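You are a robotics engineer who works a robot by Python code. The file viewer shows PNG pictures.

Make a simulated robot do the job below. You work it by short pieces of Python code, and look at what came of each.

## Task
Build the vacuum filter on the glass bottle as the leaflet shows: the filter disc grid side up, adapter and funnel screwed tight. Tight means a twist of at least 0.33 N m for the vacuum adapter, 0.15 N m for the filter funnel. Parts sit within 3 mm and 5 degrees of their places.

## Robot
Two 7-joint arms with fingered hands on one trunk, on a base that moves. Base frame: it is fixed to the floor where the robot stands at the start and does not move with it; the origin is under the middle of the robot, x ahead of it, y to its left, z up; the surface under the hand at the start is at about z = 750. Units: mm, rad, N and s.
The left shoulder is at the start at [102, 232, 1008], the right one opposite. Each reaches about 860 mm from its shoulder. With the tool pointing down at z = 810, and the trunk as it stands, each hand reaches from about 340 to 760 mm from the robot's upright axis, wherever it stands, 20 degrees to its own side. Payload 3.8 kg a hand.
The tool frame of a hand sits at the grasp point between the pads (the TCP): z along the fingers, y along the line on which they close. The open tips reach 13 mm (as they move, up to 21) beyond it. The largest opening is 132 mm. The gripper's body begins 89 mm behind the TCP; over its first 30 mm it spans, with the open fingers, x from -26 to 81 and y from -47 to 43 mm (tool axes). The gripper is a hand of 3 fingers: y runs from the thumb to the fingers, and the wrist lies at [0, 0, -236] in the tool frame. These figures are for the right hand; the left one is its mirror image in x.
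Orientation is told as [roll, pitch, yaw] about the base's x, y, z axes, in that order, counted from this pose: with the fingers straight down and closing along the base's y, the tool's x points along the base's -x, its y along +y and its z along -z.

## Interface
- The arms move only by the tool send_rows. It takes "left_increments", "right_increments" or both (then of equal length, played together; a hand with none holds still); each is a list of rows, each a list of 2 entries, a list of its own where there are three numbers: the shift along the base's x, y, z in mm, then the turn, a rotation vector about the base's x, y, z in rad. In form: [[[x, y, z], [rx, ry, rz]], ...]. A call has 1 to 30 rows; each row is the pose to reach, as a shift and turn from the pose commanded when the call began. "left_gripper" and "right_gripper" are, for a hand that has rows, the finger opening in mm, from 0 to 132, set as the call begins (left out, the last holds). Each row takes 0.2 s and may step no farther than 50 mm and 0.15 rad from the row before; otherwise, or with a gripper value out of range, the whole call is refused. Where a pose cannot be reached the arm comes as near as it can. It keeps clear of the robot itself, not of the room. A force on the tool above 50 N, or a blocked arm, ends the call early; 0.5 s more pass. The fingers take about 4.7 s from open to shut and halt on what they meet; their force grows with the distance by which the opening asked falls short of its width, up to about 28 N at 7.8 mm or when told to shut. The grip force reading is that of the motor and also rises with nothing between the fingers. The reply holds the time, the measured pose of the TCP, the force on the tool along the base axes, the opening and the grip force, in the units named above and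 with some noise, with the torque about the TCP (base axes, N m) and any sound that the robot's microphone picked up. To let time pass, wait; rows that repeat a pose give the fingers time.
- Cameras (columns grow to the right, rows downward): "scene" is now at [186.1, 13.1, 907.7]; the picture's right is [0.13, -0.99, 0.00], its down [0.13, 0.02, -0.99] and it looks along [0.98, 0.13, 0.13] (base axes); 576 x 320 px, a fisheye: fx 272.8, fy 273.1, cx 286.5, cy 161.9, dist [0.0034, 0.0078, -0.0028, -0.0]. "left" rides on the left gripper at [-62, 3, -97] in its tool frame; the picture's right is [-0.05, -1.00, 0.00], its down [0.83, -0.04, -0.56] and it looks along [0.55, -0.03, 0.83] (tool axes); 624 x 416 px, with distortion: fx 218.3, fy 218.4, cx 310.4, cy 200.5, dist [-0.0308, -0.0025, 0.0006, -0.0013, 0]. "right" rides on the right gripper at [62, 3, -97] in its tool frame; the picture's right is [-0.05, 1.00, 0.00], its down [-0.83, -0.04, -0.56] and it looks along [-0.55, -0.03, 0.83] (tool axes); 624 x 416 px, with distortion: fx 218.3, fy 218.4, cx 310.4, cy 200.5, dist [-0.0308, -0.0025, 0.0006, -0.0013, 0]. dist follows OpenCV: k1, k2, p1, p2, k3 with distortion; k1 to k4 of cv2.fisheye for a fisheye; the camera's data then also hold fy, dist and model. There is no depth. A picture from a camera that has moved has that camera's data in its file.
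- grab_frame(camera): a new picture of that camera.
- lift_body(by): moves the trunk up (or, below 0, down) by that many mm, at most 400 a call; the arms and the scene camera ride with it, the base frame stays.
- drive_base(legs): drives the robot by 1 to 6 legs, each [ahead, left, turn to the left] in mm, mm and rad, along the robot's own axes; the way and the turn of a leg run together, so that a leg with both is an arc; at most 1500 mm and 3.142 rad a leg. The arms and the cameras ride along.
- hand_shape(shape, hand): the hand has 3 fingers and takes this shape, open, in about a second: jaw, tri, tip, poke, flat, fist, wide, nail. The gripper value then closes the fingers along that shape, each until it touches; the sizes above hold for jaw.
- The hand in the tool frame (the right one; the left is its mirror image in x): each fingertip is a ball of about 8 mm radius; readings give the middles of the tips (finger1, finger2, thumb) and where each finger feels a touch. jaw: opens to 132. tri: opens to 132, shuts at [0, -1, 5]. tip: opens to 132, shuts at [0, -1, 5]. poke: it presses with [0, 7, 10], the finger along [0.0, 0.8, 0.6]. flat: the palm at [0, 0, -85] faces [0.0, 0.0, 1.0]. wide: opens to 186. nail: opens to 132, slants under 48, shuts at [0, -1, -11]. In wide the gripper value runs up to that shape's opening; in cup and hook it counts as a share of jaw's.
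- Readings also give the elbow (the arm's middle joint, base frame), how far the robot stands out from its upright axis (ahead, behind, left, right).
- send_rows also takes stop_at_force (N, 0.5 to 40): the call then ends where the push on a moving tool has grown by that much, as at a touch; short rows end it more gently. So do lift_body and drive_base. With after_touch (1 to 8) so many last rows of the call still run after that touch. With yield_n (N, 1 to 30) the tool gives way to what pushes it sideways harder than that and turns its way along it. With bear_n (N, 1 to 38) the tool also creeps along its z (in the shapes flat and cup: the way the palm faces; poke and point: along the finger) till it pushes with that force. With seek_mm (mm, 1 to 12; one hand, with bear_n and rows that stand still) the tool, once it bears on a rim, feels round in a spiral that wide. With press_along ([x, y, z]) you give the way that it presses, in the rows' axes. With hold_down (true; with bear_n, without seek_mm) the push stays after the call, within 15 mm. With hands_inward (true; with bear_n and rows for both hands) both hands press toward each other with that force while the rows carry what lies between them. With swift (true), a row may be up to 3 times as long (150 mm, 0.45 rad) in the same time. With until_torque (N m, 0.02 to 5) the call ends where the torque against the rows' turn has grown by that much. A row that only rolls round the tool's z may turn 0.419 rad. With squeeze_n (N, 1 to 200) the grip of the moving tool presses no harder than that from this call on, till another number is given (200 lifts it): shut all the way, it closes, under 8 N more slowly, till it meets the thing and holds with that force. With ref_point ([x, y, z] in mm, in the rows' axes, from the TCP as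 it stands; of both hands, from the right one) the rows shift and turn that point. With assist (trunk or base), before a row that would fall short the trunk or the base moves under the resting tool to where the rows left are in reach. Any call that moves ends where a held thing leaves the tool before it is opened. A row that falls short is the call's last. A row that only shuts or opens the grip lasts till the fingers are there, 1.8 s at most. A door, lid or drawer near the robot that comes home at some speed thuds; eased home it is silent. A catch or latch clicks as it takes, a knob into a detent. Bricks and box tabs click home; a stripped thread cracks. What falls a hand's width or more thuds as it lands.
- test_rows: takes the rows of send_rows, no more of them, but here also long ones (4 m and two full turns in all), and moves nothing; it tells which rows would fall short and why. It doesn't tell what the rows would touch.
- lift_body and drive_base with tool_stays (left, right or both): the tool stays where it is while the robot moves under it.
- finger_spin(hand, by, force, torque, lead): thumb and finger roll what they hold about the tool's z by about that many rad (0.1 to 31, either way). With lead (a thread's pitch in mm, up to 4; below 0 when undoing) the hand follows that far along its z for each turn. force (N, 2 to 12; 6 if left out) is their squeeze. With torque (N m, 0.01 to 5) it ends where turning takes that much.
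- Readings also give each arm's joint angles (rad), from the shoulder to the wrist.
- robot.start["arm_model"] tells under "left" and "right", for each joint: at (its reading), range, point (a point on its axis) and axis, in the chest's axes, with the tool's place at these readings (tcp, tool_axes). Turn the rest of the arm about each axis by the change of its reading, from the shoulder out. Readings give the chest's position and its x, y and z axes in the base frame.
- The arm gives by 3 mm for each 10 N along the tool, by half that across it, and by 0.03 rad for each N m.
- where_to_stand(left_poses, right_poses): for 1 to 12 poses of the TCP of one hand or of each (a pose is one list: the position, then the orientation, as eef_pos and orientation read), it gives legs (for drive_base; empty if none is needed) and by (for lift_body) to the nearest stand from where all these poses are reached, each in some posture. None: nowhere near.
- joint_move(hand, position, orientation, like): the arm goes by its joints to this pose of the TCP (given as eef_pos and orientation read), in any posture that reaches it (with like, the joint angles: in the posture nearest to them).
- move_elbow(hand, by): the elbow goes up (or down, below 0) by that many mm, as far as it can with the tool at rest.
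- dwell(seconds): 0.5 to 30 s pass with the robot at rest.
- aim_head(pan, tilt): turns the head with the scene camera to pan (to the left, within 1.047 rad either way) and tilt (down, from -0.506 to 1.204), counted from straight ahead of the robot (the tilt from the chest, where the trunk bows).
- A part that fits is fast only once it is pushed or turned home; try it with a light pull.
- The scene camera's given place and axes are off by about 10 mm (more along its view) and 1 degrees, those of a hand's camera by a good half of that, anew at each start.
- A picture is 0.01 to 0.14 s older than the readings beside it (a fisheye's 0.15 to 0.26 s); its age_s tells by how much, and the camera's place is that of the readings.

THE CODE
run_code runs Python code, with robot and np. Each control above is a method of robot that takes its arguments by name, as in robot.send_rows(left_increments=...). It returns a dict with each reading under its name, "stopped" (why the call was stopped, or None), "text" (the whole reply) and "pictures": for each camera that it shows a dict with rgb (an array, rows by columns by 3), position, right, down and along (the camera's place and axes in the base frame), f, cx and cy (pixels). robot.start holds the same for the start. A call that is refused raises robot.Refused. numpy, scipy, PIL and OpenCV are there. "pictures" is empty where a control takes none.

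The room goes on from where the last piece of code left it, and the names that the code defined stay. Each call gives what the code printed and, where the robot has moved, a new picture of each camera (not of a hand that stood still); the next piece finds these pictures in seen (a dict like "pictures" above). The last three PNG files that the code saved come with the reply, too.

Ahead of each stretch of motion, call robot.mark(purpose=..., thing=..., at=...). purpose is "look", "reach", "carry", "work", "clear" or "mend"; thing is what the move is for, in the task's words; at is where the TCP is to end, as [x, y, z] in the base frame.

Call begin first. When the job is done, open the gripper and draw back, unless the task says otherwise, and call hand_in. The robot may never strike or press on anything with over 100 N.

Request:
begin()

```text
The code runs in /workdir/runs/start0.
t: 0.0
left_eef_pos: [477.1, 147.9, 1044.1]
left_orientation: [-0.001, 0.002, 0.001]
left_wrist_force: [-0.8, 0.5, 0.7]
left_torque: [-0.03, -0.04, 0.0]
left_finger_gap: 131.9
left_grip_force: 0.0
left_shape: jaw
left_fingertips: [[-11.4, 74.3, 4.6], [12.7, 73.8, 5.3], [0.3, -75.7, 4.4]]
left_joint angles: [2.459, 1.124, -1.11, 1.625, -1.117, 2.011, -0.372]
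left_elbow: [355.0, 384.0, 1142.4]
right_eef_pos: [347.1, -134.0, 1048.8]
right_orientation: [0.0, -0.002, -0.001]
right_wrist_force: [0.1, 0.2, 0.5]
right_torque: [0.0, -0.02, 0.02]
right_finger_gap: 131.8
right_grip_force: 0.1
right_shape: jaw
right_fingertips: [[11.6, 73.9, 5.2], [-11.9, 74.1, 5.3], [-0.3, -74.5, 4.6]]
right_joint angles: [2.426, 1.154, -0.848, 2.016, 2.281, -2.011, 0.093]
right_elbow: [350.7, -398.9, 1139.8]
trunk travel left (down, up): [-295.0, 187.0]
robot x, y, heading: [2.3, -0.5, -0.005]
stands out: [563.0, 290.0, 456.0, 469.0]
chest position: [55.5, -0.3, 997.0]
chest axes: [[0.8405, 0.0, -0.5418], [0.0, 1.0, 0.0], [0.5418, 0.0, 0.8405]]
head pan, tilt: [0.129, -0.126]
at 0 s; pictures: scene, right, left
```

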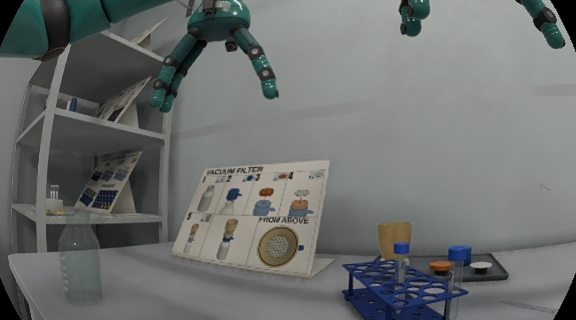

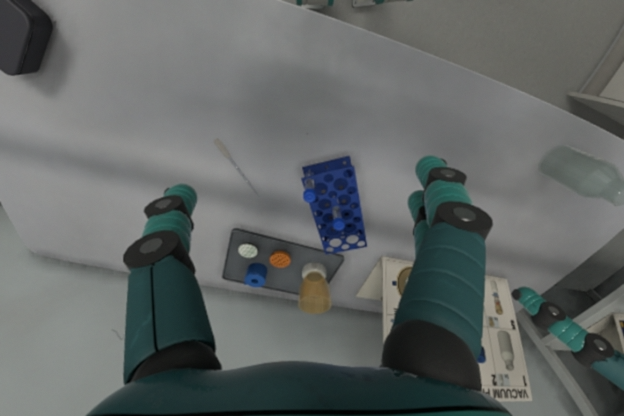

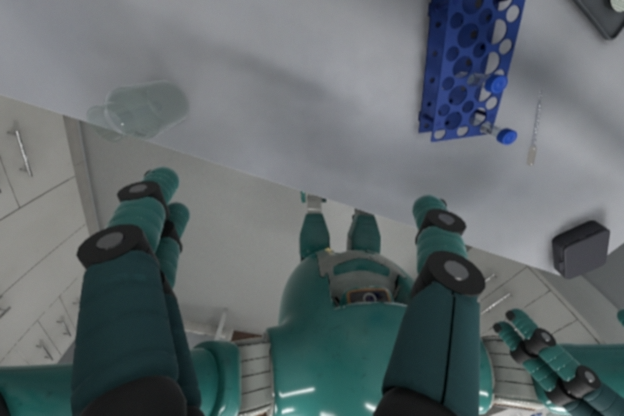

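```python
import cv2, json
from PIL import Image
S=robot.start
print(S.keys())
for k,p in S['pictures'].items():
    print(k,{a:(b if a!='rgb' else b.shape) for a,b in p.items()})
print(S['arm_model'])
def crop(p,box,s,name):
    im=Image.fromarray(p['rgb']).crop(box)
    im=im.resize((int(im.width*s),int(im.height*s)),Image.BICUBIC); im.save(name)
crop(S['pictures']['scene'],(160,150,350,290),6,'a.png')
crop(S['pictures']['scene'],(330,200,530,320),6,'b.png')
crop(S['pictures']['right'],(200,200,400,330),6,'c.png')
```

```text
dict_keys(['stopped', 'text', 't', 'left_eef_pos', 'left_orientation', 'left_wrist_force', 'left_torque', 'left_finger_gap', 'left_grip_force', 'left_shape', 'left_fingertips', 'left_joint angles', 'left_elbow', 'right_eef_pos', 'right_orientation', 'right_wrist_force', 'right_torque', 'right_finger_gap', 'right_grip_force', 'right_shape', 'right_fingertips', 'right_joint angles', 'right_elbow', 'trunk travel left (down, up)', 'robot x, y, heading', 'stands out', 'chest position', 'chest axes', 'head pan, tilt', 'pictures', 'arm_model'])
scene {'position': array([186.1,  13.1, 907.7]), 'right': array([ 0.1292, -0.9916,  0.    ]), 'down': array([ 0.1251,  0.0163, -0.992 ]), 'along': array([0.9837, 0.1281, 0.1262]), 'f': 272.8, 'cx': 286.5, 'cy': 161.9, 'fy': 273.1, 'dist': array([ 0.0034,  0.0078, -0.0028, -0.    ]), 'model': 'fisheye', 'age_s': 0.202, 'rgb': (320, 576, 3)}
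right {'position': array([ 283.9, -129.9, 1144.7]), 'right': array([5.290e-02, 9.987e-01, 4.000e-04]), 'down': array([ 0.8301, -0.0442,  0.5559]), 'along': array([ 0.5551, -0.0291, -0.8313]), 'f': 218.3, 'cx': 310.4, 'cy': 200.5, 'fy': 218.4, 'dist': array([-0.0308, -0.0025,  0.0006, -0.0013,  0.    ]), 'model': 'radial', 'age_s': 0.03, 'rgb': (416, 624, 3)}
left {'position': array([ 539.3,  151.2, 1140.8]), 'right': array([ 5.350e-02, -9.986e-01, -9.000e-04]), 'down': array([-0.8305, -0.045 ,  0.5552]), 'along': array([-0.5545, -0.029 , -0.8317]), 'f': 218.3, 'cx': 310.4, 'cy': 200.5, 'fy': 218.4, 'dist': array([-0.0308, -0.0025,  0.0006, -0.0013,  0.    ]), 'model': 'radial', 'age_s': 0.017, 'rgb': (416, 624, 3)}
{'left': {'at': [2.45899, 1.12417, -1.11003, 1.6242, -1.11719, 2.00992, -0.37228], 'range': [[-1.15192, 2.96706], [-0.40143, 2.56563], [-2.56563, 2.56563], [0.03491, 2.51327], [-2.86234, 2.86234], [-2.00713, 2.00713], [-3.00197, 3.00197]], 'point': [[20.0, 173.9, 0.0], [32.9, 232.2, 34.6], [74.3, 285.0, 104.3], [173.1, 383.9, 283.9], [190.3, 318.5, 357.1], [199.7, 148.0, 465.7], [229.5, 148.0, 419.4]], 'axis': [[0.0, -0.9553, -0.2955], [-0.7759, -0.1864, 0.6027], [-0.4285, -0.5454, -0.7204], [0.9009, -0.1964, -0.3871], [-0.0467, 0.8427, -0.5363], [0.7827, 0.3645, 0.5045], [-0.5419, 0.0003, 0.8405]], 'slides': [False, False, False, False, False, False, False], 'tcp': [327.8, 147.9, 267.0], 'tool_axes': [[-0.8404, -0.0008, -0.5419], [-0.0005, 1.0, -0.0006], [0.5419, -0.0003, -0.8405]]}, 'right': {'at': [2.42548, 1.15349, -0.84771, 2.01533, 2.28149, -2.0101, 0.09303], 'range': [[-1.15192, 2.96706], [-0.40143, 2.56563], [-2.56563, 2.56563], [0.03491, 2.51327], [-2.86234, 2.86234], [-2.00713, 2.00713], [-3.00197, 3.00197]], 'point': [[20.0, -173.9, 0.0], [33.4, -232.3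, 34.2], [75.1, -287.8, 101.6], [168.7, -395.7, 278.7], [149.9, -316.0, 335.6], [88.9, -133.6, 398.6], [118.8, -133.6, 352.4]], 'axis': [[0.0, -0.9553, 0.2955], [0.7544, -0.194, -0.6271], [0.4315, -0.5733, 0.6965], [-0.8929, -0.3814, 0.2393], [-0.3015, 0.9013, 0.3112], [0.8359, 0.0929, 0.5409], [0.5433, -0.0002, -0.8396]], 'slides': [False, False, False, False, False, False, False], 'tcp': [217.3, -133.6, 200.1], 'tool_axes': [[-0.8396, 0.0, -0.5433], [0.0001, 1.0, -0.0002], [0.5433, -0.0002, -0.8396]]}}
at 0 s; pictures: a.png, b.png, c.png
```

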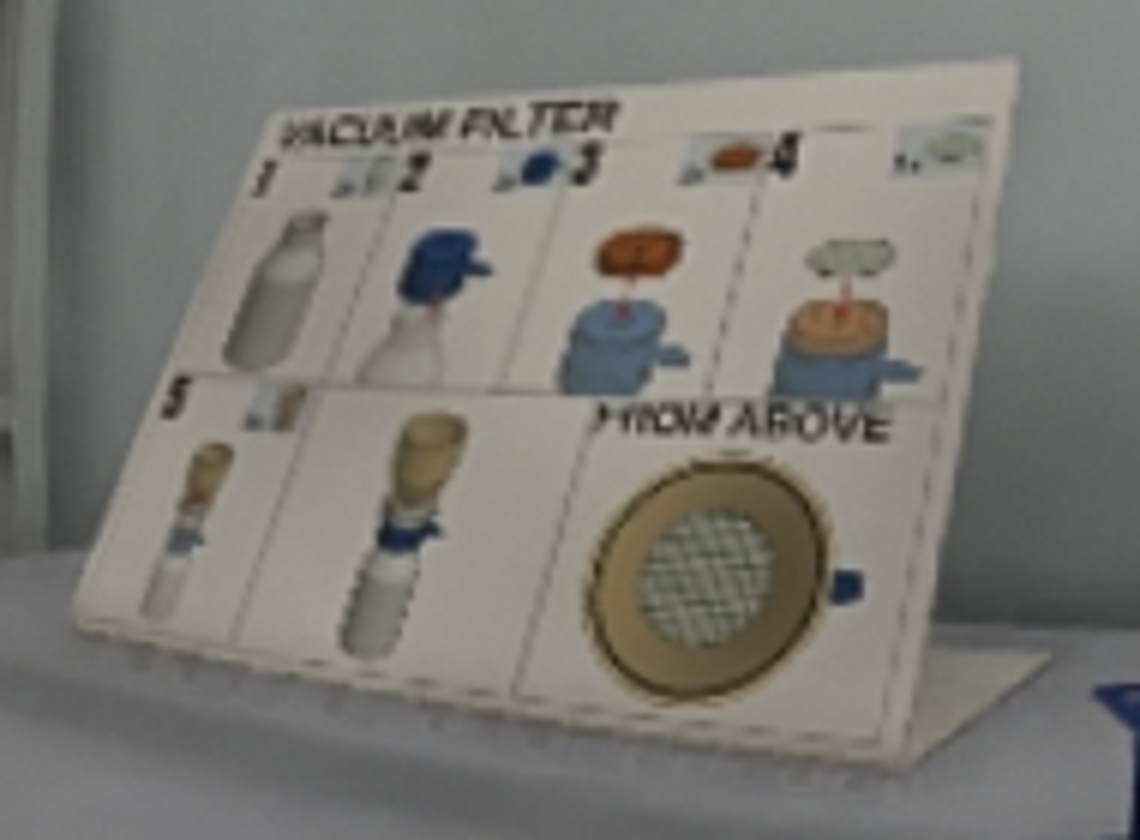

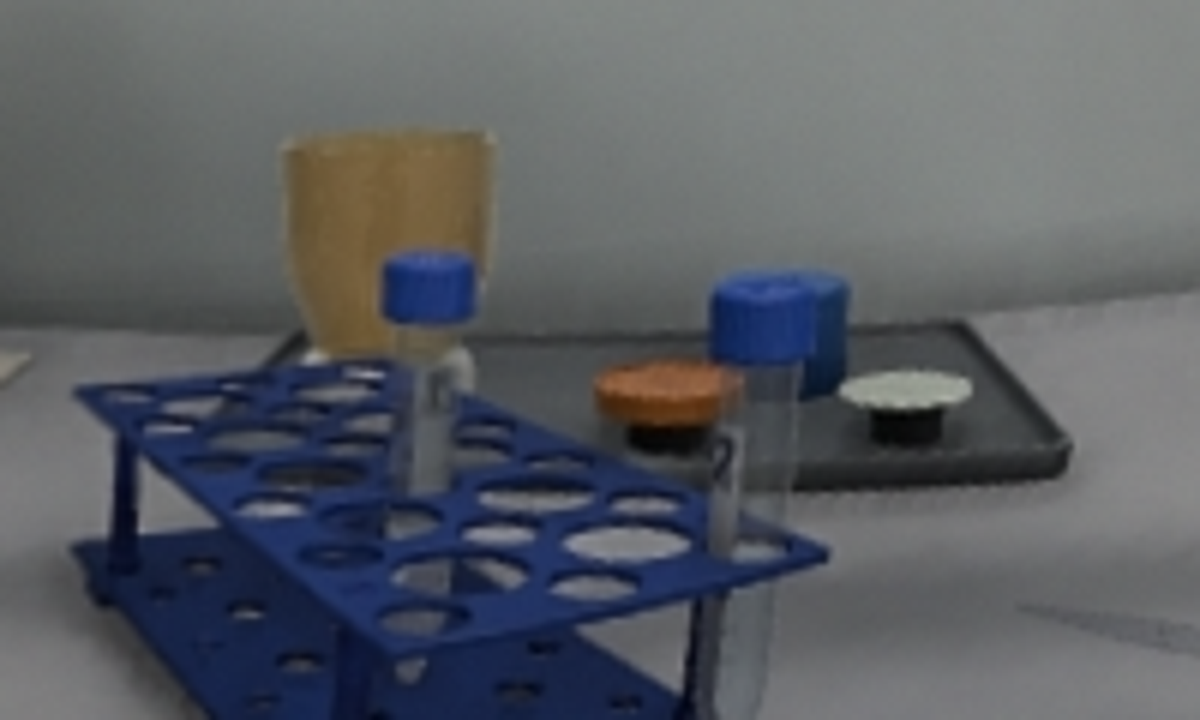

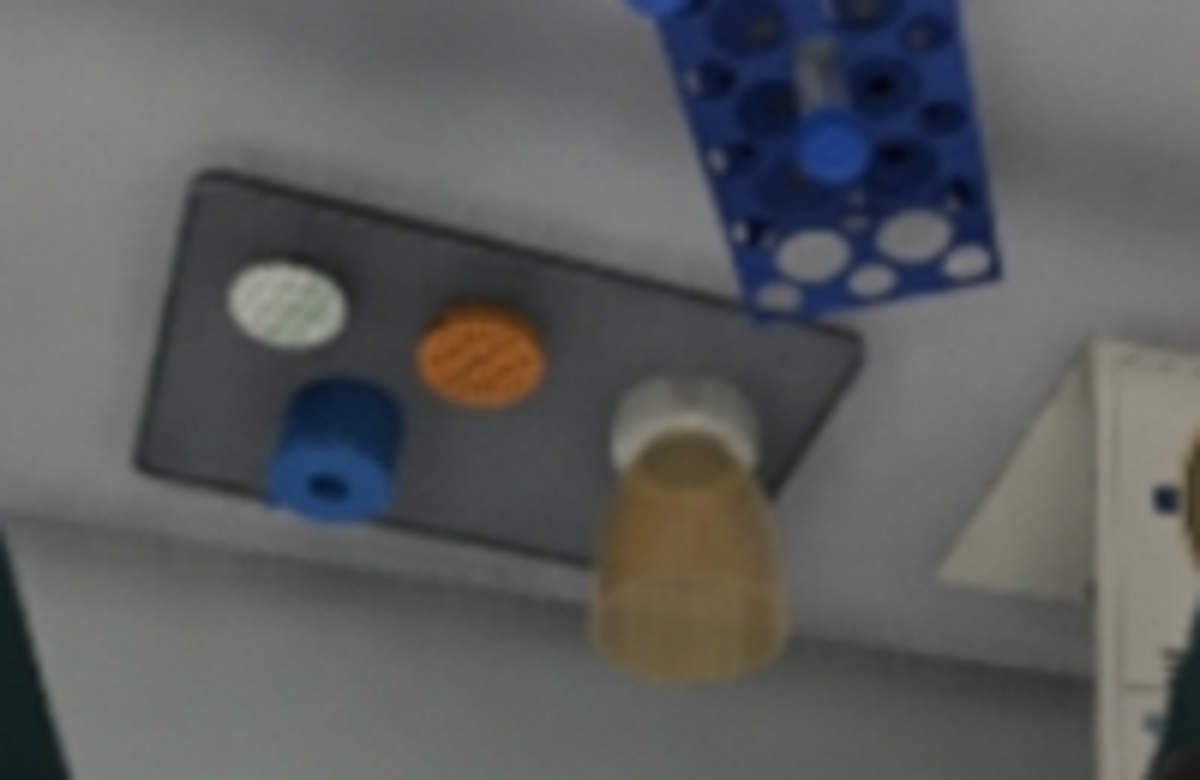

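```python
from scipy.spatial.transform import Rotation as Rot
def Kof(p): return np.array([[p['f'],0,p['cx']],[0,p.get('fy',p['f']),p['cy']],[0,0,1.]])
def Rof(p): return np.array([p['right'],p['down'],p['along']])
def ray(p,uv):
    uv=np.array(uv,float).reshape(-1,1,2)
    if p['model']=='fisheye': n=cv2.fisheye.undistortPoints(uv,Kof(p),np.array(p['dist'],float))
    else: n=cv2.undistortPointsIter(uv,Kof(p),np.array(p['dist'],float),None,None,(3,100,1e-9))
    n=n.reshape(-1,2); d=np.c_[n,np.ones(len(n))]@Rof(p)
    d/=np.linalg.norm(d,axis=1)[:,None]
    return d if len(d)>1 else d[0]
def proj(p,X):
    X=np.array(X,float).reshape(-1,3); c=(X-p['position'])@Rof(p).T
    if p['model']=='fisheye': uv,_=cv2.fisheye.projectPoints(c.reshape(-1,1,3),np.zeros(3),np.zeros(3),Kof(p),np.array(p['dist'],float))
    else: uv,_=cv2.projectPoints(c.reshape(-1,1,3),np.zeros(3),np.zeros(3),Kof(p),np.array(p['dist'],float))
    uv=uv.reshape(-1,2); return uv if len(uv)>1 else uv[0]
def onz(p,uv,z):
    d=ray(p,uv); return p['position']+d*((z-p['position'][2])/d[...,2])[...,None]
def tri(*obs):
    A=np.zeros((3,3));b=np.zeros(3)
    for p,uv in obs:
        d=ray(p,uv);M=np.eye(3)-np.outer(d,d);A+=M;b+=M@p['position']
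    X=np.linalg.solve(A,b); return X.round(1),[np.round(proj(p,X)-uv,1) for p,uv in obs]
def grab(cam,n=6):
    acc=[];ps=[]
    for i in range(n):
        r=robot.grab_frame(camera=cam); p=r['pictures'][cam]; acc.append(p['rgb'].astype(float)); ps.append(p)
    p=dict(p); p['rgb']=np.mean(acc,0).round().astype(np.uint8)
    for k in ['position','right','down','along']: p[k]=np.mean([q[k] for q in ps],0)
    return p
def crop(p,box,s,name,grid=10,gain=1.0,pts=None,curves=None):
    x0,y0,x1,y1=box
    im=p['rgb'][y0:y1,x0:x1].astype(float)
    if gain=='auto':
        lo,hi=np.percentile(im,0.5),np.percentile(im,99.7); im=(im-lo)/(hi-lo)*255
    else: im=im*gain
    im=cv2.resize(np.clip(im,0,255).astype(np.uint8),None,fx=s,fy=s,interpolation=cv2.INTER_CUBIC)
    im=np.ascontiguousarray(im)
    f=lambda u,v:(int(round((u-x0+.5)*s-.5)),int(round((v-y0+.5)*s-.5)))
    if grid:
        for u in range(-(-x0//grid)*grid,x1,grid):
            a=f(u,y0)[0]; cv2.line(im,(a,0),(a,8),(255,255,0),1); cv2.putText(im,str(u),(a-12,20),0,0.38,(255,255,0),1)
        for v in range(-(-y0//grid)*grid,y1,grid):
            a=f(x0,v)[1]; cv2.line(im,(0,a),(8,a),(255,255,0),1); cv2.putText(im,str(v),(10,a+4),0,0.38,(255,255,0),1)
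        for u in range(-(-x0//grid)*grid,x1,grid):
            for v in range(-(-y0//grid)*grid,y1,grid): cv2.circle(im,f(u,v),1,(255,255,0),-1)
    if pts is not None:
        for u,v in np.reshape(pts,(-1,2)): cv2.drawMarker(im,f(u,v),(255,0,0),0,10,1)
    if curves is not None:
        for c in curves:
            for u,v in c: cv2.circle(im,f(u,v),1,(255,0,0),-1)
    Image.fromarray(im).save(name)
s0=grab('scene');r0=grab('right');l0=grab('left')
crop(s0,(30,190,130,320),7,'a.png',gain='auto')
crop(l0,(70,60,210,160),7,'b.png',gain='auto')
crop(r0,(520,130,624,220),8,'c.png',gain='auto')
print('disc',tri((s0,(480.5,264)),(r0,(247.5,250.3))))
print('support',tri((s0,(440.5,262.5)),(r0,(279.5,259.8))))
print('adapter top',tri((s0,(461,247)),(r0,(254.3,280.2))))
print('funnel top',tri((s0,(394.5,223.5)),(r0,(314.5,304))))
print('tube1',tri((s0,(401,243)),(r0,(338.5,224.5)),(l0,(497,85))))
print('tube2',tri((s0,(457,248)),(r0,(309.5,196)),(l0,(508,136))))
```

```text
disc (array([ 680. , -310.3,  760.4]), [array([-1.1, -0.3]), array([-0.8, -0.6])])
support (array([ 715.1, -232.9,  764.7]), [array([-0.5, -0.2]), array([-0.4, -0.3])])
adapter top (array([ 768.6, -307.5,  782.3]), [array([-1.6, -0.5]), array([-1.3, -0.9])])
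funnel top (array([ 787. , -147.9,  844.4]), [array([-0.7, -0.4]), array([-0.7, -0.4])])
tube1 (array([530.9, -89.1, 844.8]), [array([-0.4,  0.2]), array([ 2.3, -3.3]), array([ 7.3, -3.1])])
tube2 (array([ 468.8, -137.8,  845.1]), [array([-1.1,  0.4]), array([ 2. , -3.4]), array([ 6.2, -1.7])])
at 0 s; pictures: a.png, b.png, c.png
```

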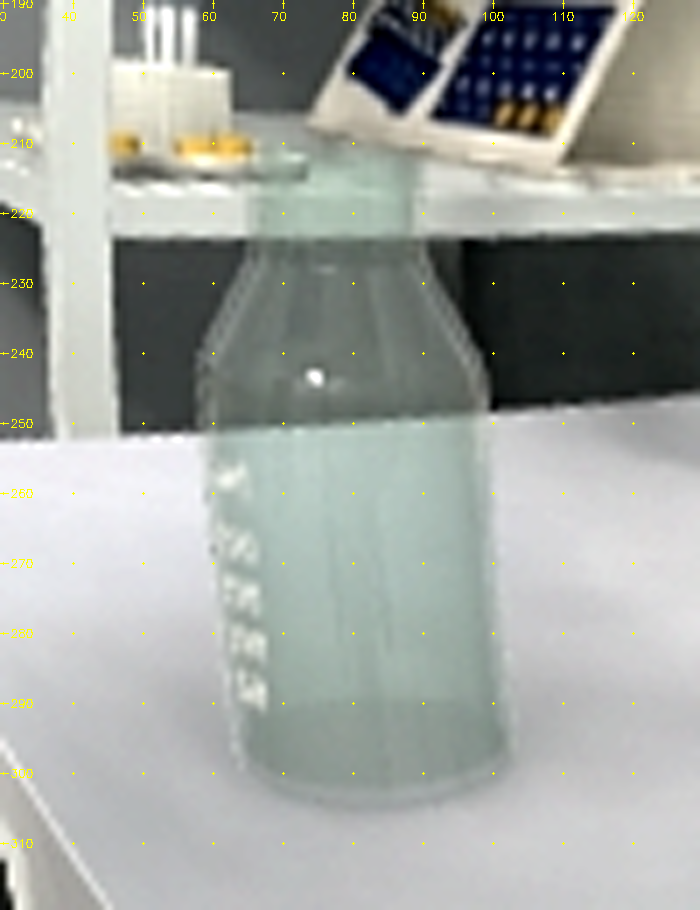

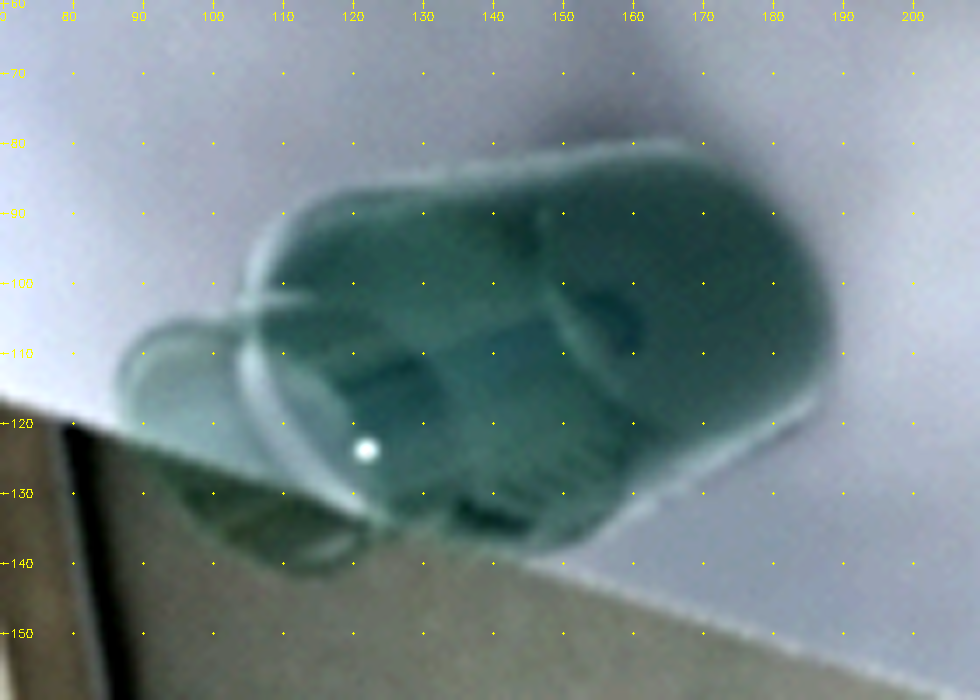

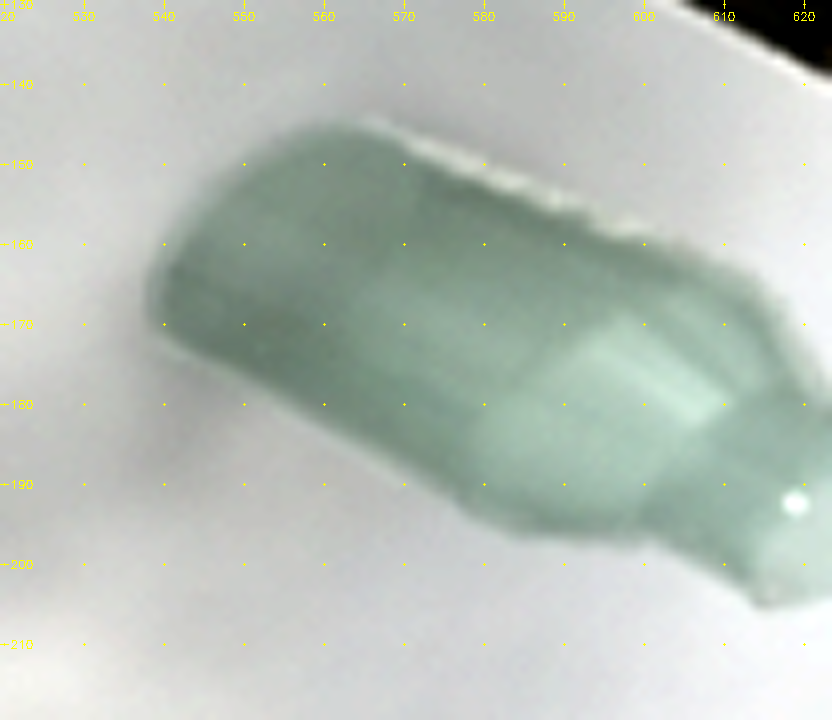

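```python
print('bottle base',tri((s0,(83,297)),(r0,(554,161)),(l0,(167,102))))
print(onz(s0,(83,297),750),onz(r0,(554,161),750),onz(l0,(167,102),750))
print('bottle top',tri((s0,(77,211)),(l0,(104,123.5))))
print('edge L',onz(l0,[(0,95),(150,141),(300,189),(520,262)],750))
print('edge R',onz(r0,[(290,3),(400,42),(500,80),(600,126)],750))
print('back edge R',onz(r0,[(30,252),(200,284),(370,312)],750))
print('tray',onz(r0,[(233,228),(344,257),(222,277)],758))
print('rack top',onz(r0,[(303,167),(350,156),(367,246),(326,253)],815), onz(l0,[(430,141),(490,134)],815))
print('leaflet',onz(r0,[(382,257),(508,279),(356,296)],750), onz(s0,[(172,254),(311,278),(335,259)],750))
print('table left',onz(s0,[(10,256),(45,319)],750))
for n,uv,z in [('disc',(247.5,250.3),772),('sup',(279.5,259.8),776),('ad',(254.3,280.2),795),('fun',(314.5,304),852)]: print(n,onz(r0,uv,z))
crop(s0,(0,0,576,320),2,'a.png',grid=50,gain=1.4)
crop(s0,(165,150,340,285),7,'b.png',grid=0,gain='auto')
crop(r0,(375,245,540,410),6,'c.png',grid=0,gain='auto')
```

```text
bottle base (array([475.1, 378.5, 741.2]), [array([-3.3, -3.1]), array([ 6. , -2.9]), array([ 7. , -7.3])])
[454.47686267 345.25016034 750.        ] [476.87166418 357.40899832 750.        ] [464.62605435 388.64724574 750.        ]
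bottle top (array([471.8, 380.1, 882. ]), [array([-5. , -4.9]), array([ 7.1, -6.9])])
edge L [[ 473.28928373  694.87346664  750.        ]
 [ 395.12153035  440.95610458  750.        ]
 [ 306.28448465  160.70652514  750.        ]
 [ 105.74597899 -455.65426098  750.        ]]
edge R [[ 218.3523257  -154.14080926  750.        ]
 [ 270.77627722    4.985898    750.        ]
 [ 326.5533884   179.76659837  750.        ]
 [ 405.77526079  417.4973705   750.        ]]
back edge R [[ 677.84951835 -933.92316173  750.        ]
 [ 827.19344185 -486.057992    750.        ]
 [1007.54898282   32.67991106  750.        ]]
tray [[ 609.56014865 -327.9015218   758.        ]
 [ 722.13776277  -65.89266495  758.        ]
 [ 786.89236975 -404.92984085  758.        ]]
rack top [[ 437.06983915 -150.1010754   815.        ]
 [ 421.74500166  -73.45864971  815.        ]
 [ 626.26589057  -27.63995478  815.        ]
 [ 642.607129   -114.84784526  815.        ]] [[ 441.77507727  -37.83793884  815.        ]
 [ 459.02385546 -127.86497622  815.        ]]
leaflet [[737.24098392  36.36130682 750.        ]
 [861.97038564 435.4152683  750.        ]
 [911.14421018 -20.8975914  750.        ]] [[812.73176518 397.3312808  750.        ]
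 [698.90924563  32.81369668 750.        ]
 [862.23796413 -20.12737906 750.        ]]
table left [[483.53950557 657.48127876 750.        ]
 [364.71559926 321.63690436 750.        ]]
disc [ 670.01088966 -303.32082259  772.        ]
sup [ 703.19734941 -228.93510024  776.        ]
ad [ 755.24718446 -298.76486571  795.        ]
fun [ 776.07235251 -145.926503    852.        ]
at 0 s; pictures: a.png, b.png, c.png
```

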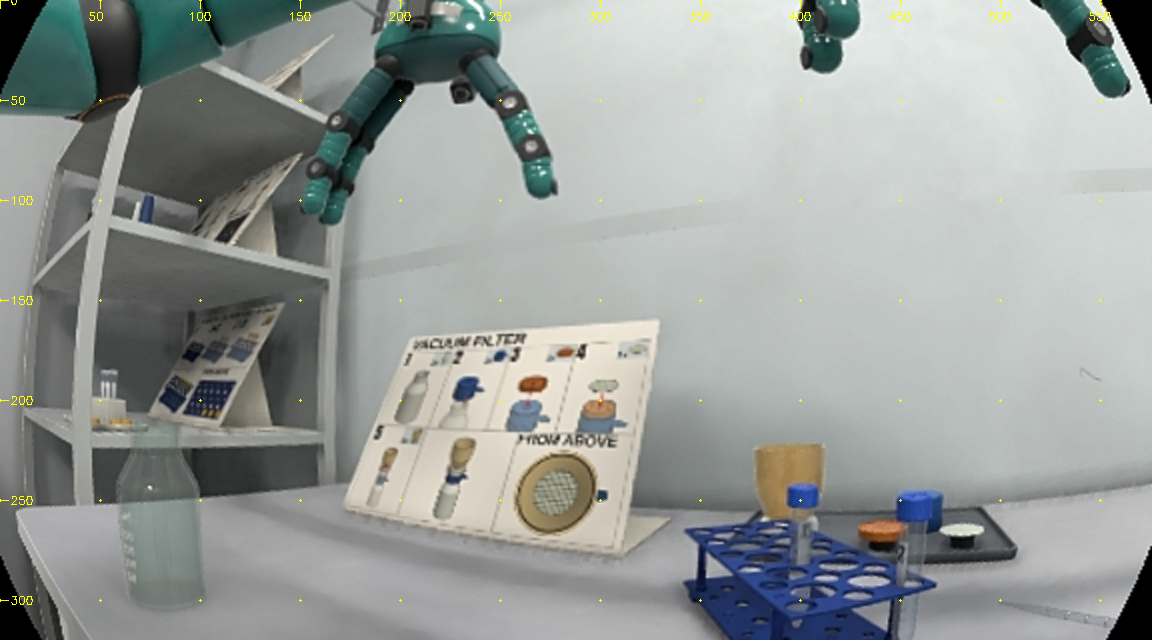

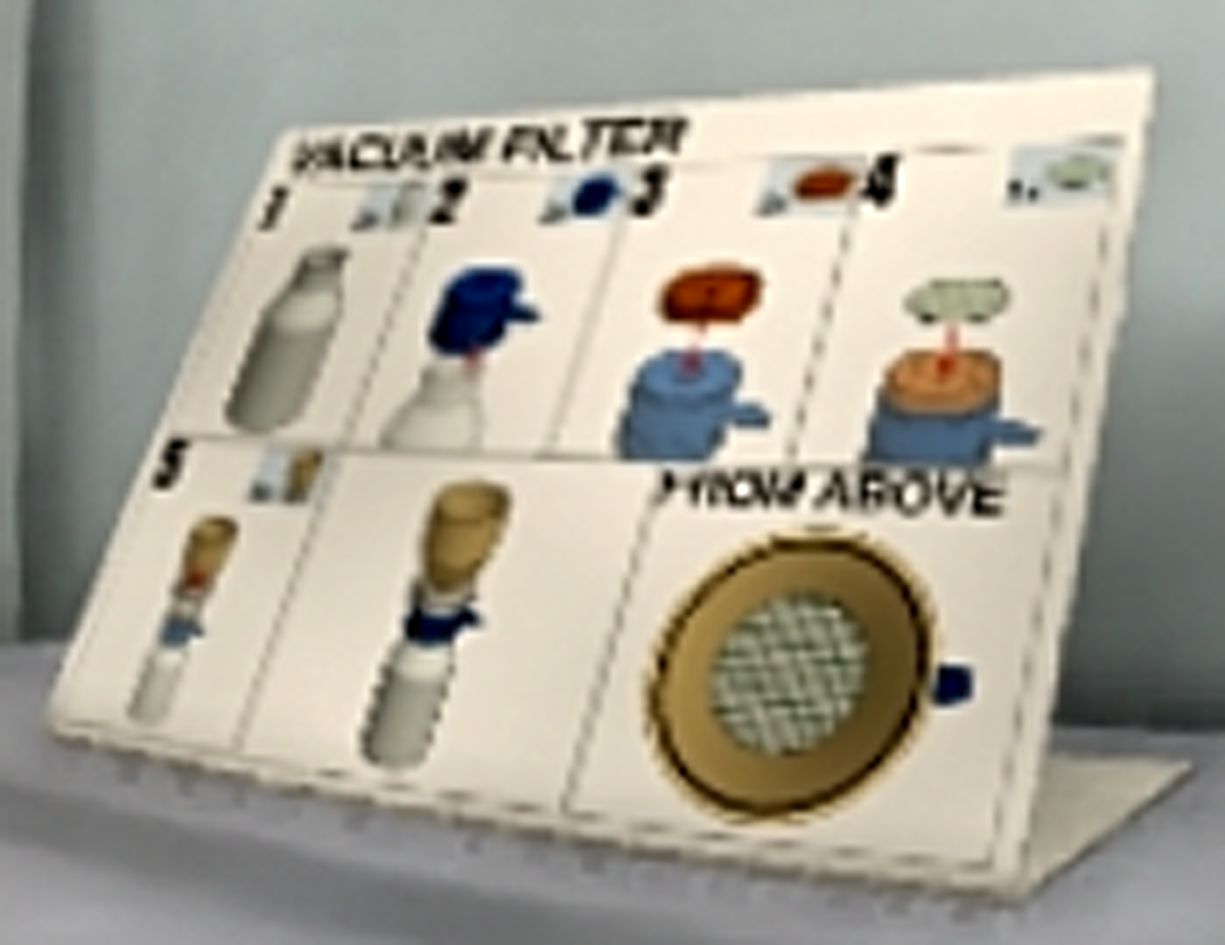

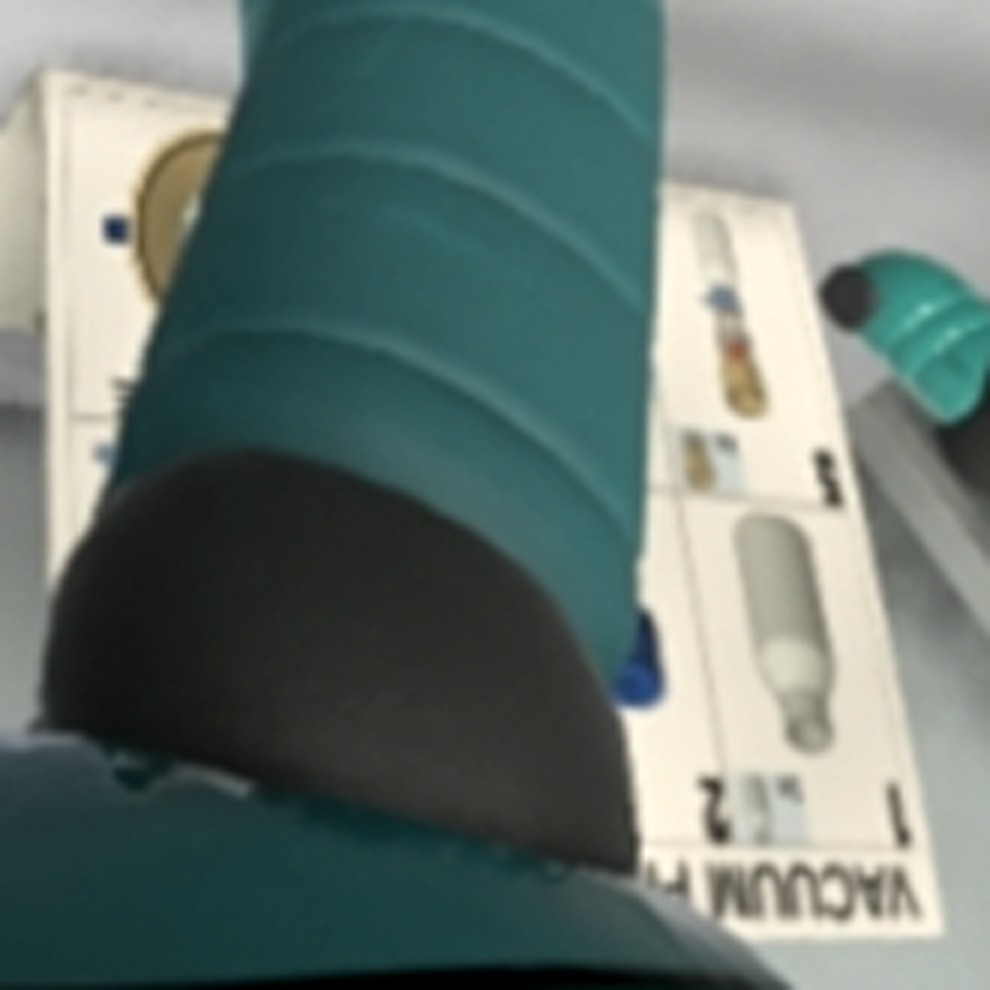

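```python
R0=np.diag([-1.,1,-1])
def o2R(o): return Rot.from_euler('xyz',o).as_matrix()@R0
def R2o(R): return Rot.from_matrix(R@R0.T).as_euler('xyz')
def Rzy(z,y):
    z=np.array(z,float);z/=np.linalg.norm(z);y=np.array(y,float);y-=z*(y@z);y/=np.linalg.norm(y);return np.c_[np.cross(y,z),y,z]
def sideR(az,dn,flip=1):
    z=[np.cos(az)*np.cos(dn),np.sin(az)*np.cos(dn),-np.sin(dn)]
    return Rzy(z,flip*np.array([-np.sin(az),np.cos(az),0]))
print(sideR(-0.7,0.3))
rp=[[755,-299,785,0,0,0],[670,-303,775,0,0,0],[776,-146,840,0,0,0],[755,-299,900,0,0,0],[470,375,900,0,0,0],[470,375,1030,0,0,0],[470,375,990,0,0,1.5]]
for az in [0,-0.5,-1.0]:
    lp=[[470,375,805,*R2o(sideR(az,0.3))]]
    r=robot.where_to_stand(left_poses=lp,right_poses=rp); print(az,r['text'])
print(robot.where_to_stand(right_poses=rp)['text'])
print(robot.where_to_stand(right_poses=rp[:4])['text'])
print(robot.where_to_stand(right_poses=rp[4:])['text'])
print(robot.where_to_stand(right_poses=[[900,-200,800,0,0,0]])['text'])
print(robot.where_to_stand(right_poses=[[950,-100,800,0,0,0]])['text'])
print(robot.where_to_stand(right_poses=[[1020,-100,800,0,0,0]])['text'])
crop(l0,(0,150,624,416),2,'a.png',grid=0,gain=1.6)
```

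```text
[[-2.26026321e-01  6.44217687e-01  7.30681650e-01]
 [ 1.90379344e-01  7.64842187e-01 -6.15444664e-01]
 [-9.55336489e-01 -3.34038498e-18 -2.95520207e-01]]
0 legs: [[150.0, 150.0, 0.0], [0.0, 0.0, 0.524]]
by: 100.0
-0.5 legs: [[225.0, 150.0, 0.0], [0.0, 0.0, 0.524]]
by: 100.0
-1.0 legs: [[225.0, 150.0, 0.0], [0.0, 0.0, 0.262]]
by: 100.0
legs: [[225.0, 150.0, 0.0], [0.0, 0.0, 0.262]]
by: 100.0
legs: [[150.0, 75.0, 0.0], [0.0, 0.0, 0.262]]
by: 0.0
legs: [[75.0, 300.0, 0.0]]
by: 0.0
legs: [[300.0, 225.0, 0.0], [0.0, 0.0, 0.262]]
by: 100.0
legs: [[300.0, 225.0, 0.0], [0.0, 0.0, 0.262]]
by: 100.0
legs: None
by: None
at 0 s; pictures: scene, a.png
```

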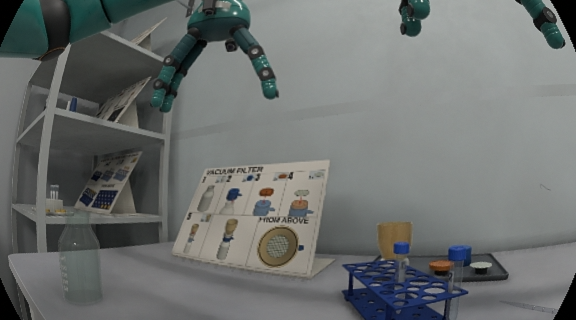

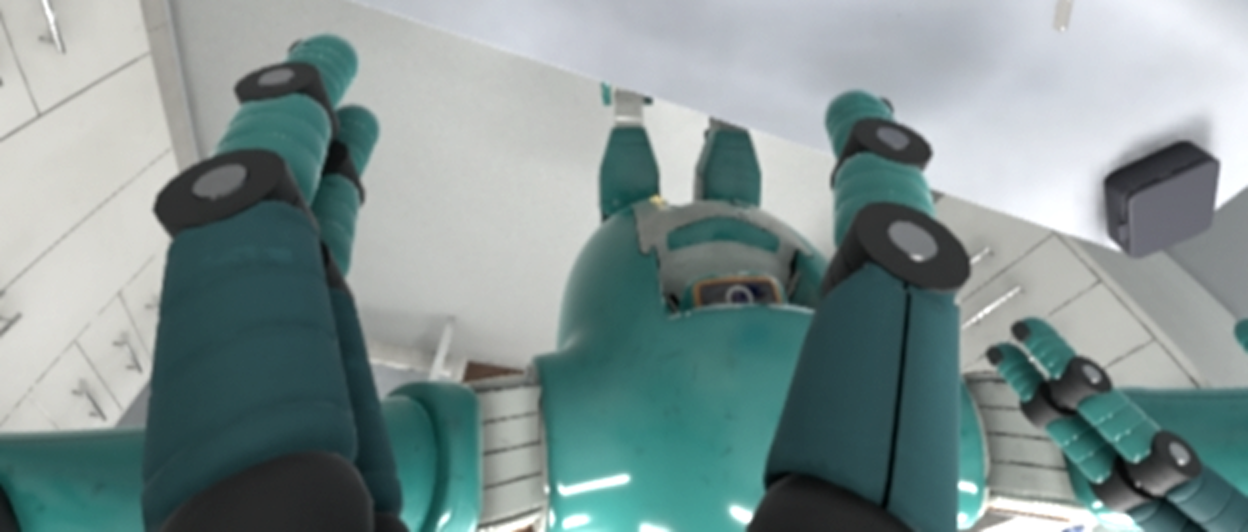

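```python
from scipy.optimize import least_squares
AM=S['arm_model']
def rv(a,t):
    a=np.array(a,float);a/=np.linalg.norm(a);K=np.array([[0,-a[2],a[1]],[a[2],0,-a[0]],[-a[1],a[0],0]]);return np.eye(3)+np.sin(t)*K+(1-np.cos(t))*K@K
def fk(h,q,cp,cR):
    m=AM[h];R=np.eye(3);t=np.zeros(3);pts=[]
    for i in range(7):
        p=np.array(m['point'][i]);pts.append(cp+cR@(R@p+t))
        Ri=rv(m['axis'][i],q[i]-m['at'][i]);t=t+R@(p-Ri@p);R=R@Ri
    return cp+cR@(R@np.array(m['tcp'])+t), cR@R@np.array(m['tool_axes']).T, np.array(pts)
cp0=np.array(S['chest position']);cR0=np.array(S['chest axes']).T
print(fk('left',S['left_joint angles'],cp0,cR0)[:2])
def ik(h,P,R,cp,cR,q0,marg=0.03):
    lo,hi=np.array(AM[h]['range']).T;lo=lo+marg;hi=hi-marg
    def f(q):
        p,r,_=fk(h,q,cp,cR);return np.r_[p-P,200*Rot.from_matrix(r@R.T).as_rotvec(),0.5*(q-q0)]
    s=least_squares(f,np.clip(q0,lo+1e-4,hi-1e-4),bounds=(lo,hi),max_nfev=60)
    return s.x,np.linalg.norm(s.fun[:6])
def chest(x,y,h,up):
    Z=rv([0,0,1],h);return Z@cp0+[x,y,up],Z@cR0
for st in [(225,150,0.262,100),(190,130,0.262,100),(170,130,0.35,100),(200,130,0.262,140)]:
    cp,cR=chest(*st);print(st,'cam',(rv([0,0,1],st[2])@[186,0,908]+[st[0],st[1],st[3]]).round())
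    for P in [(755,-299,780),(776,-146,770),(670,-303,772),(470,375,900),(470,375,1030)]:
        q,e=ik('right',np.array(P),R0,cp,cR,np.array(S['right_joint angles']));print('  R',P,q.round(2),round(e,1),fk('right',q,cp,cR)[2][3].round())
    for az in (-0.3,-0.7,-1.0):
        q,e=ik('left',np.array([470,375,818]),sideR(az,0.28),cp,cR,np.array([0.8,0.8,-0.5,2.0,0,0.5,0]));print('  L',az,q.round(2),round(e,1),fk('left',q,cp,cR)[2][3].round())
```

```text
(array([ 475.39330974,  147.72227547, 1043.72259194]), array([[-9.99957899e-01, -1.22342818e-04, -3.17598829e-04],
       [-1.77309360e-04,  9.99999602e-01,  1.11265046e-03],
       [ 2.62948065e-04,  1.17927571e-03, -1.00004105e+00]]))
(225, 150, 0.262, 100) cam [ 405.  198. 1008.]
  R (755, -299, 780) [ 1.67  1.99 -1.68  1.71  1.85 -0.98 -1.29] 0.0 [ 505. -341. 1175.]
  R (776, -146, 770) [ 1.61  1.75 -1.43  1.89  1.62 -1.1  -0.78] 0.0 [ 568. -314. 1140.]
  R (670, -303, 772) [ 0.06  1.02  0.71  1.94  1.15 -1.85 -1.3 ] 0.0 [ 384. -353.  938.]
  R (470, 375, 900) [ 2.29  0.24 -1.31  1.8   1.68 -1.55  0.74] 0.0 [ 649.  135. 1140.]
  R (470, 375, 1030) [ 2.55  0.32 -1.19  1.68  1.96 -1.64  0.65] 0.0 [ 628.  123. 1233.]
  L -0.3 [-0.42  0.56 -0.19  2.48 -1.2   0.13  2.97] 28.5 [-34. 499. 926.]
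  L -0.7 [-0.28  1.1  -0.09  2.48 -0.84  0.19  2.97] 6.0 [ 47. 648. 984.]
  L -1.0 [ 0.49  1.76 -0.96  2.41  0.73  0.46  1.57] 0.0 [ 221.  727. 1101.]
(190, 130, 0.262, 100) cam [ 370.  178. 1008.]
  R (755, -299, 780) [ 1.61  1.89 -1.56  1.62  1.85 -1.04 -1.26] 0.0 [ 498. -352. 1160.]
  R (776, -146, 770) [ 1.6   1.64 -1.36  1.75  1.63 -1.17 -0.8 ] 0.0 [ 559. -317. 1121.]
  R (670, -303, 772) [ 1.72  2.09 -1.79  1.92  1.74 -0.91 -1.17] 0.0 [ 439. -369. 1186.]
  R (470, 375, 900) [ 2.29  0.25 -1.32  1.67  1.67 -1.55  0.61] 0.0 [ 615.  113. 1138.]
  R (470, 375, 1030) [ 2.53  0.3  -1.2   1.55  1.92 -1.68  0.53] 0.0 [ 595.  107. 1225.]
  L -0.3 [-0.25  0.78 -0.21  2.48  2.83  0.08 -0.88] 23.3 [-21. 554. 918.]
  L -0.7 [-0.05  1.49 -0.34  2.45  1.22  0.24  1.11] 0.0 [ 111.  692. 1044.]
  L -1.0 [ 0.62  1.74 -0.98  2.32  0.61  0.48  1.79] 0.0 [ 196.  708. 1099.]
(170, 130, 0.35, 100) cam [ 345.  194. 1008.]
  R (755, -299, 780) [ 1.64  1.96 -1.67  1.57  1.93 -0.99 -1.34] 0.0 [ 500. -332. 1170.]
  R (776, -146, 770) [ 1.59  1.74 -1.42  1.73  1.69 -1.11 -0.85] 0.0 [ 555. -301. 1136.]
  R (670, -303, 772) [ 1.78  2.17 -1.9   1.87  1.78 -0.89 -1.24] 0.0 [ 437. -353. 1190.]
  R (470, 375, 900) [ 2.24  0.37 -1.31  1.73  1.66 -1.58  0.63] 0.0 [ 620.  116. 1132.]
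  R (470, 375, 1030) [ 2.48  0.42 -1.2   1.61  1.91 -1.7   0.56] 0.0 [ 602.  111. 1218.]
  L -0.3 [-0.1   0.23 -0.    2.48  1.06 -0.68  0.71] 15.9 [-35. 390. 824.]
  L -0.7 [ 0.27  1.41 -0.49  2.41  1.2   0.07  1.19] 0.0 [  78.  687. 1003.]
  L -1.0 [ 1.03  1.63 -1.25  2.25  0.43  0.41  2.03] 0.0 [ 167.  710. 1073.]
(200, 130, 0.262, 140) cam [ 380.  178. 1048.]
  R (755, -299, 780) [ 1.52  1.85 -1.58  1.62  1.83 -0.93 -1.24] 0.0 [ 516. -350. 1189.]
  R (776, -146, 770) [ 1.54  1.6  -1.39  1.75  1.57 -1.08 -0.76] 0.0 [ 573. -315. 1146.]
  R (670, -303, 772) [ 1.6   2.03 -1.8   1.91  1.71 -0.77 -1.13] 0.0 [ 467. -365. 1218.]
  R (470, 375, 900) [ 2.21  0.21 -1.36  1.68  1.59 -1.52  0.64] 0.0 [ 624.  119. 1150.]
  R (470, 375, 1030) [ 2.47  0.28 -1.23  1.61  1.86 -1.63  0.59] 0.0 [ 611.  112. 1242.]
  L -0.3 [-0.19  0.96 -0.4   2.48  2.09  0.31 -0.13] 0.2 [ 16. 598. 978.]
  L -0.7 [ 0.1   1.47 -0.6   2.36  1.14  0.34  1.1 ] 0.0 [ 133.  693. 1066.]
  L -1.0 [ 0.64  1.65 -1.09  2.23  0.57  0.5   1.73] 0.0 [ 207.  708. 1106.]
at 0 s; pictures: none, as the robot has not moved
```

```python
robot.mark(purpose="reach",thing="stand from which the bottle and the tray of parts are in reach",at=[485,50,1148])
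r=robot.lift_body(by=100);print(r['stopped'],r['chest position'],r['chest axes'])
r=robot.drive_base(legs=[[126,75,0.26]]);print(r['stopped'])
r=robot.aim_head(pan=-0.15,tilt=0.35);print(r['text'])
last=r
s1=grab('scene');r1=grab('right');l1=grab('left')
print({a:b for a,b in s1.items() if a!='rgb'})
crop(s1,(0,0,576,320),2,'a.png',grid=50,gain=1.4)
```

```text
None [35.0, 0.4, 1095.8] [[0.91, 0.0, -0.4146], [0.0, 1.0, 0.0], [0.4146, 0.0, 0.91]]
None
t: 5.6
left_eef_pos: [536.6, 356.1, 1144.4]
left_orientation: [0.0, 0.0, 0.265]
left_wrist_force: [0.6, -0.5, -0.3]
left_torque: [0.0, -0.01, 0.0]
left_finger_gap: 131.9
left_grip_force: 0.0
left_shape: jaw
left_fingertips: [[-11.4, 74.3, 4.6], [12.7, 73.8, 5.3], [0.3, -75.7, 4.4]]
left_joint angles: [2.292, 1.063, -1.093, 1.541, -1.157, 2.011, -0.438]
left_elbow: [346.1, 538.7, 1243.7]
right_eef_pos: [485.0, 49.6, 1146.8]
right_orientation: [0.0, -0.001, 0.26]
right_wrist_force: [0.0, 0.8, -0.6]
right_torque: [0.02, -0.02, -0.01]
right_finger_gap: 131.8
right_grip_force: 0.1
right_shape: jaw
right_fingertips: [[11.6, 73.9, 5.2], [-11.9, 74.1, 5.3], [-0.3, -74.5, 4.6]]
right_joint angles: [2.257, 1.122, -0.852, 1.962, 2.232, -2.011, 0.019]
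right_elbow: [534.8, -209.7, 1239.9]
trunk travel left (down, up): [-395.0, 87.0]
robot x, y, heading: [112.0, 88.2, 0.262]
stands out: [563.0, 280.0, 448.0, 468.0]
chest position: [149.5, 98.2, 1094.5]
chest axes: [[0.8789, 0.2359, -0.4147], [-0.2592, 0.9658, 0.0], [0.4005, 0.1075, 0.91]]
head pan, tilt: [-0.15, 0.351]
{'position': array([316.2, 126.3, 961.8]), 'right': array([ 0.1117, -0.9937,  0.    ]), 'down': array([-0.341 , -0.0384, -0.9393]), 'along': array([ 0.9334,  0.105 , -0.3432]), 'f': 272.8, 'cx': 286.5, 'cy': 161.9, 'fy': 273.1, 'dist': array([ 0.0034,  0.0078, -0.0028, -0.    ]), 'model': 'fisheye', 'age_s': 0.221}
at 6 s; pictures: scene, right, left, a.png
```

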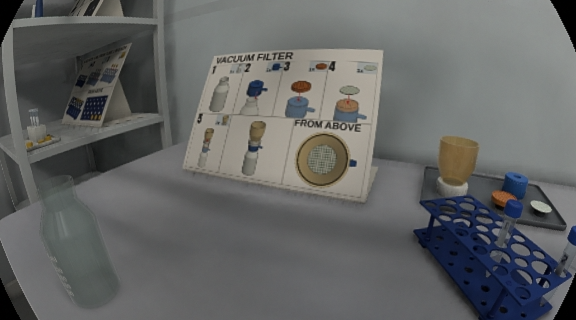

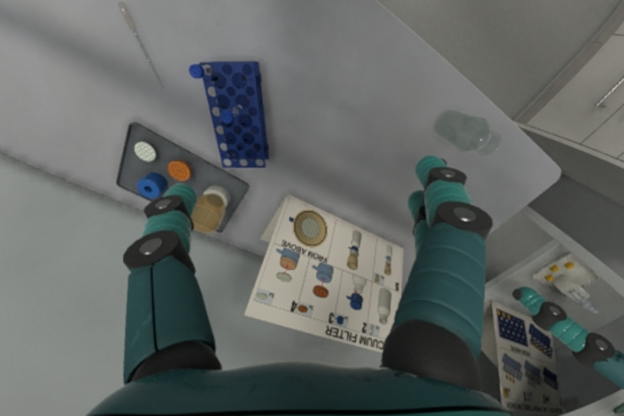

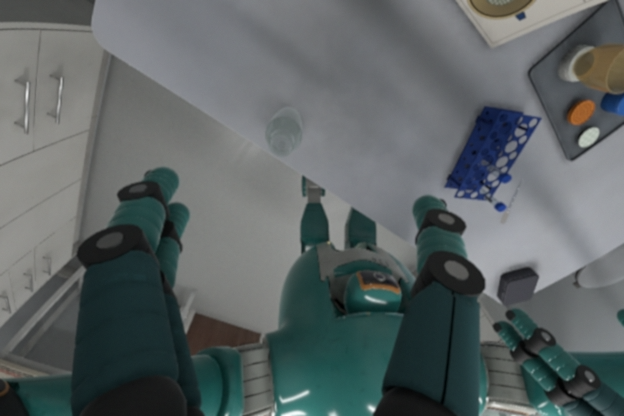

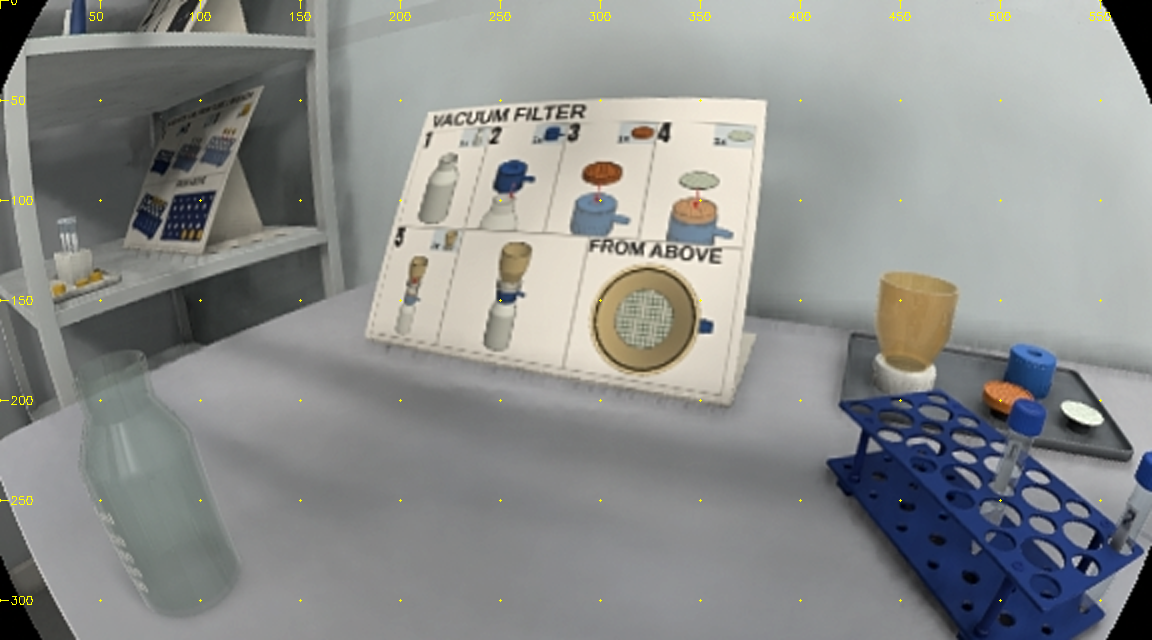

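```python
crop(s1,(195,50,385,200),7,'a.png',grid=0,gain='auto')
crop(s1,(415,125,576,245),8,'b.png',gain='auto')
crop(r1,(110,50,280,240),6,'c.png',gain='auto')
```

```text
at 6 s; pictures: a.png, b.png, c.png
```

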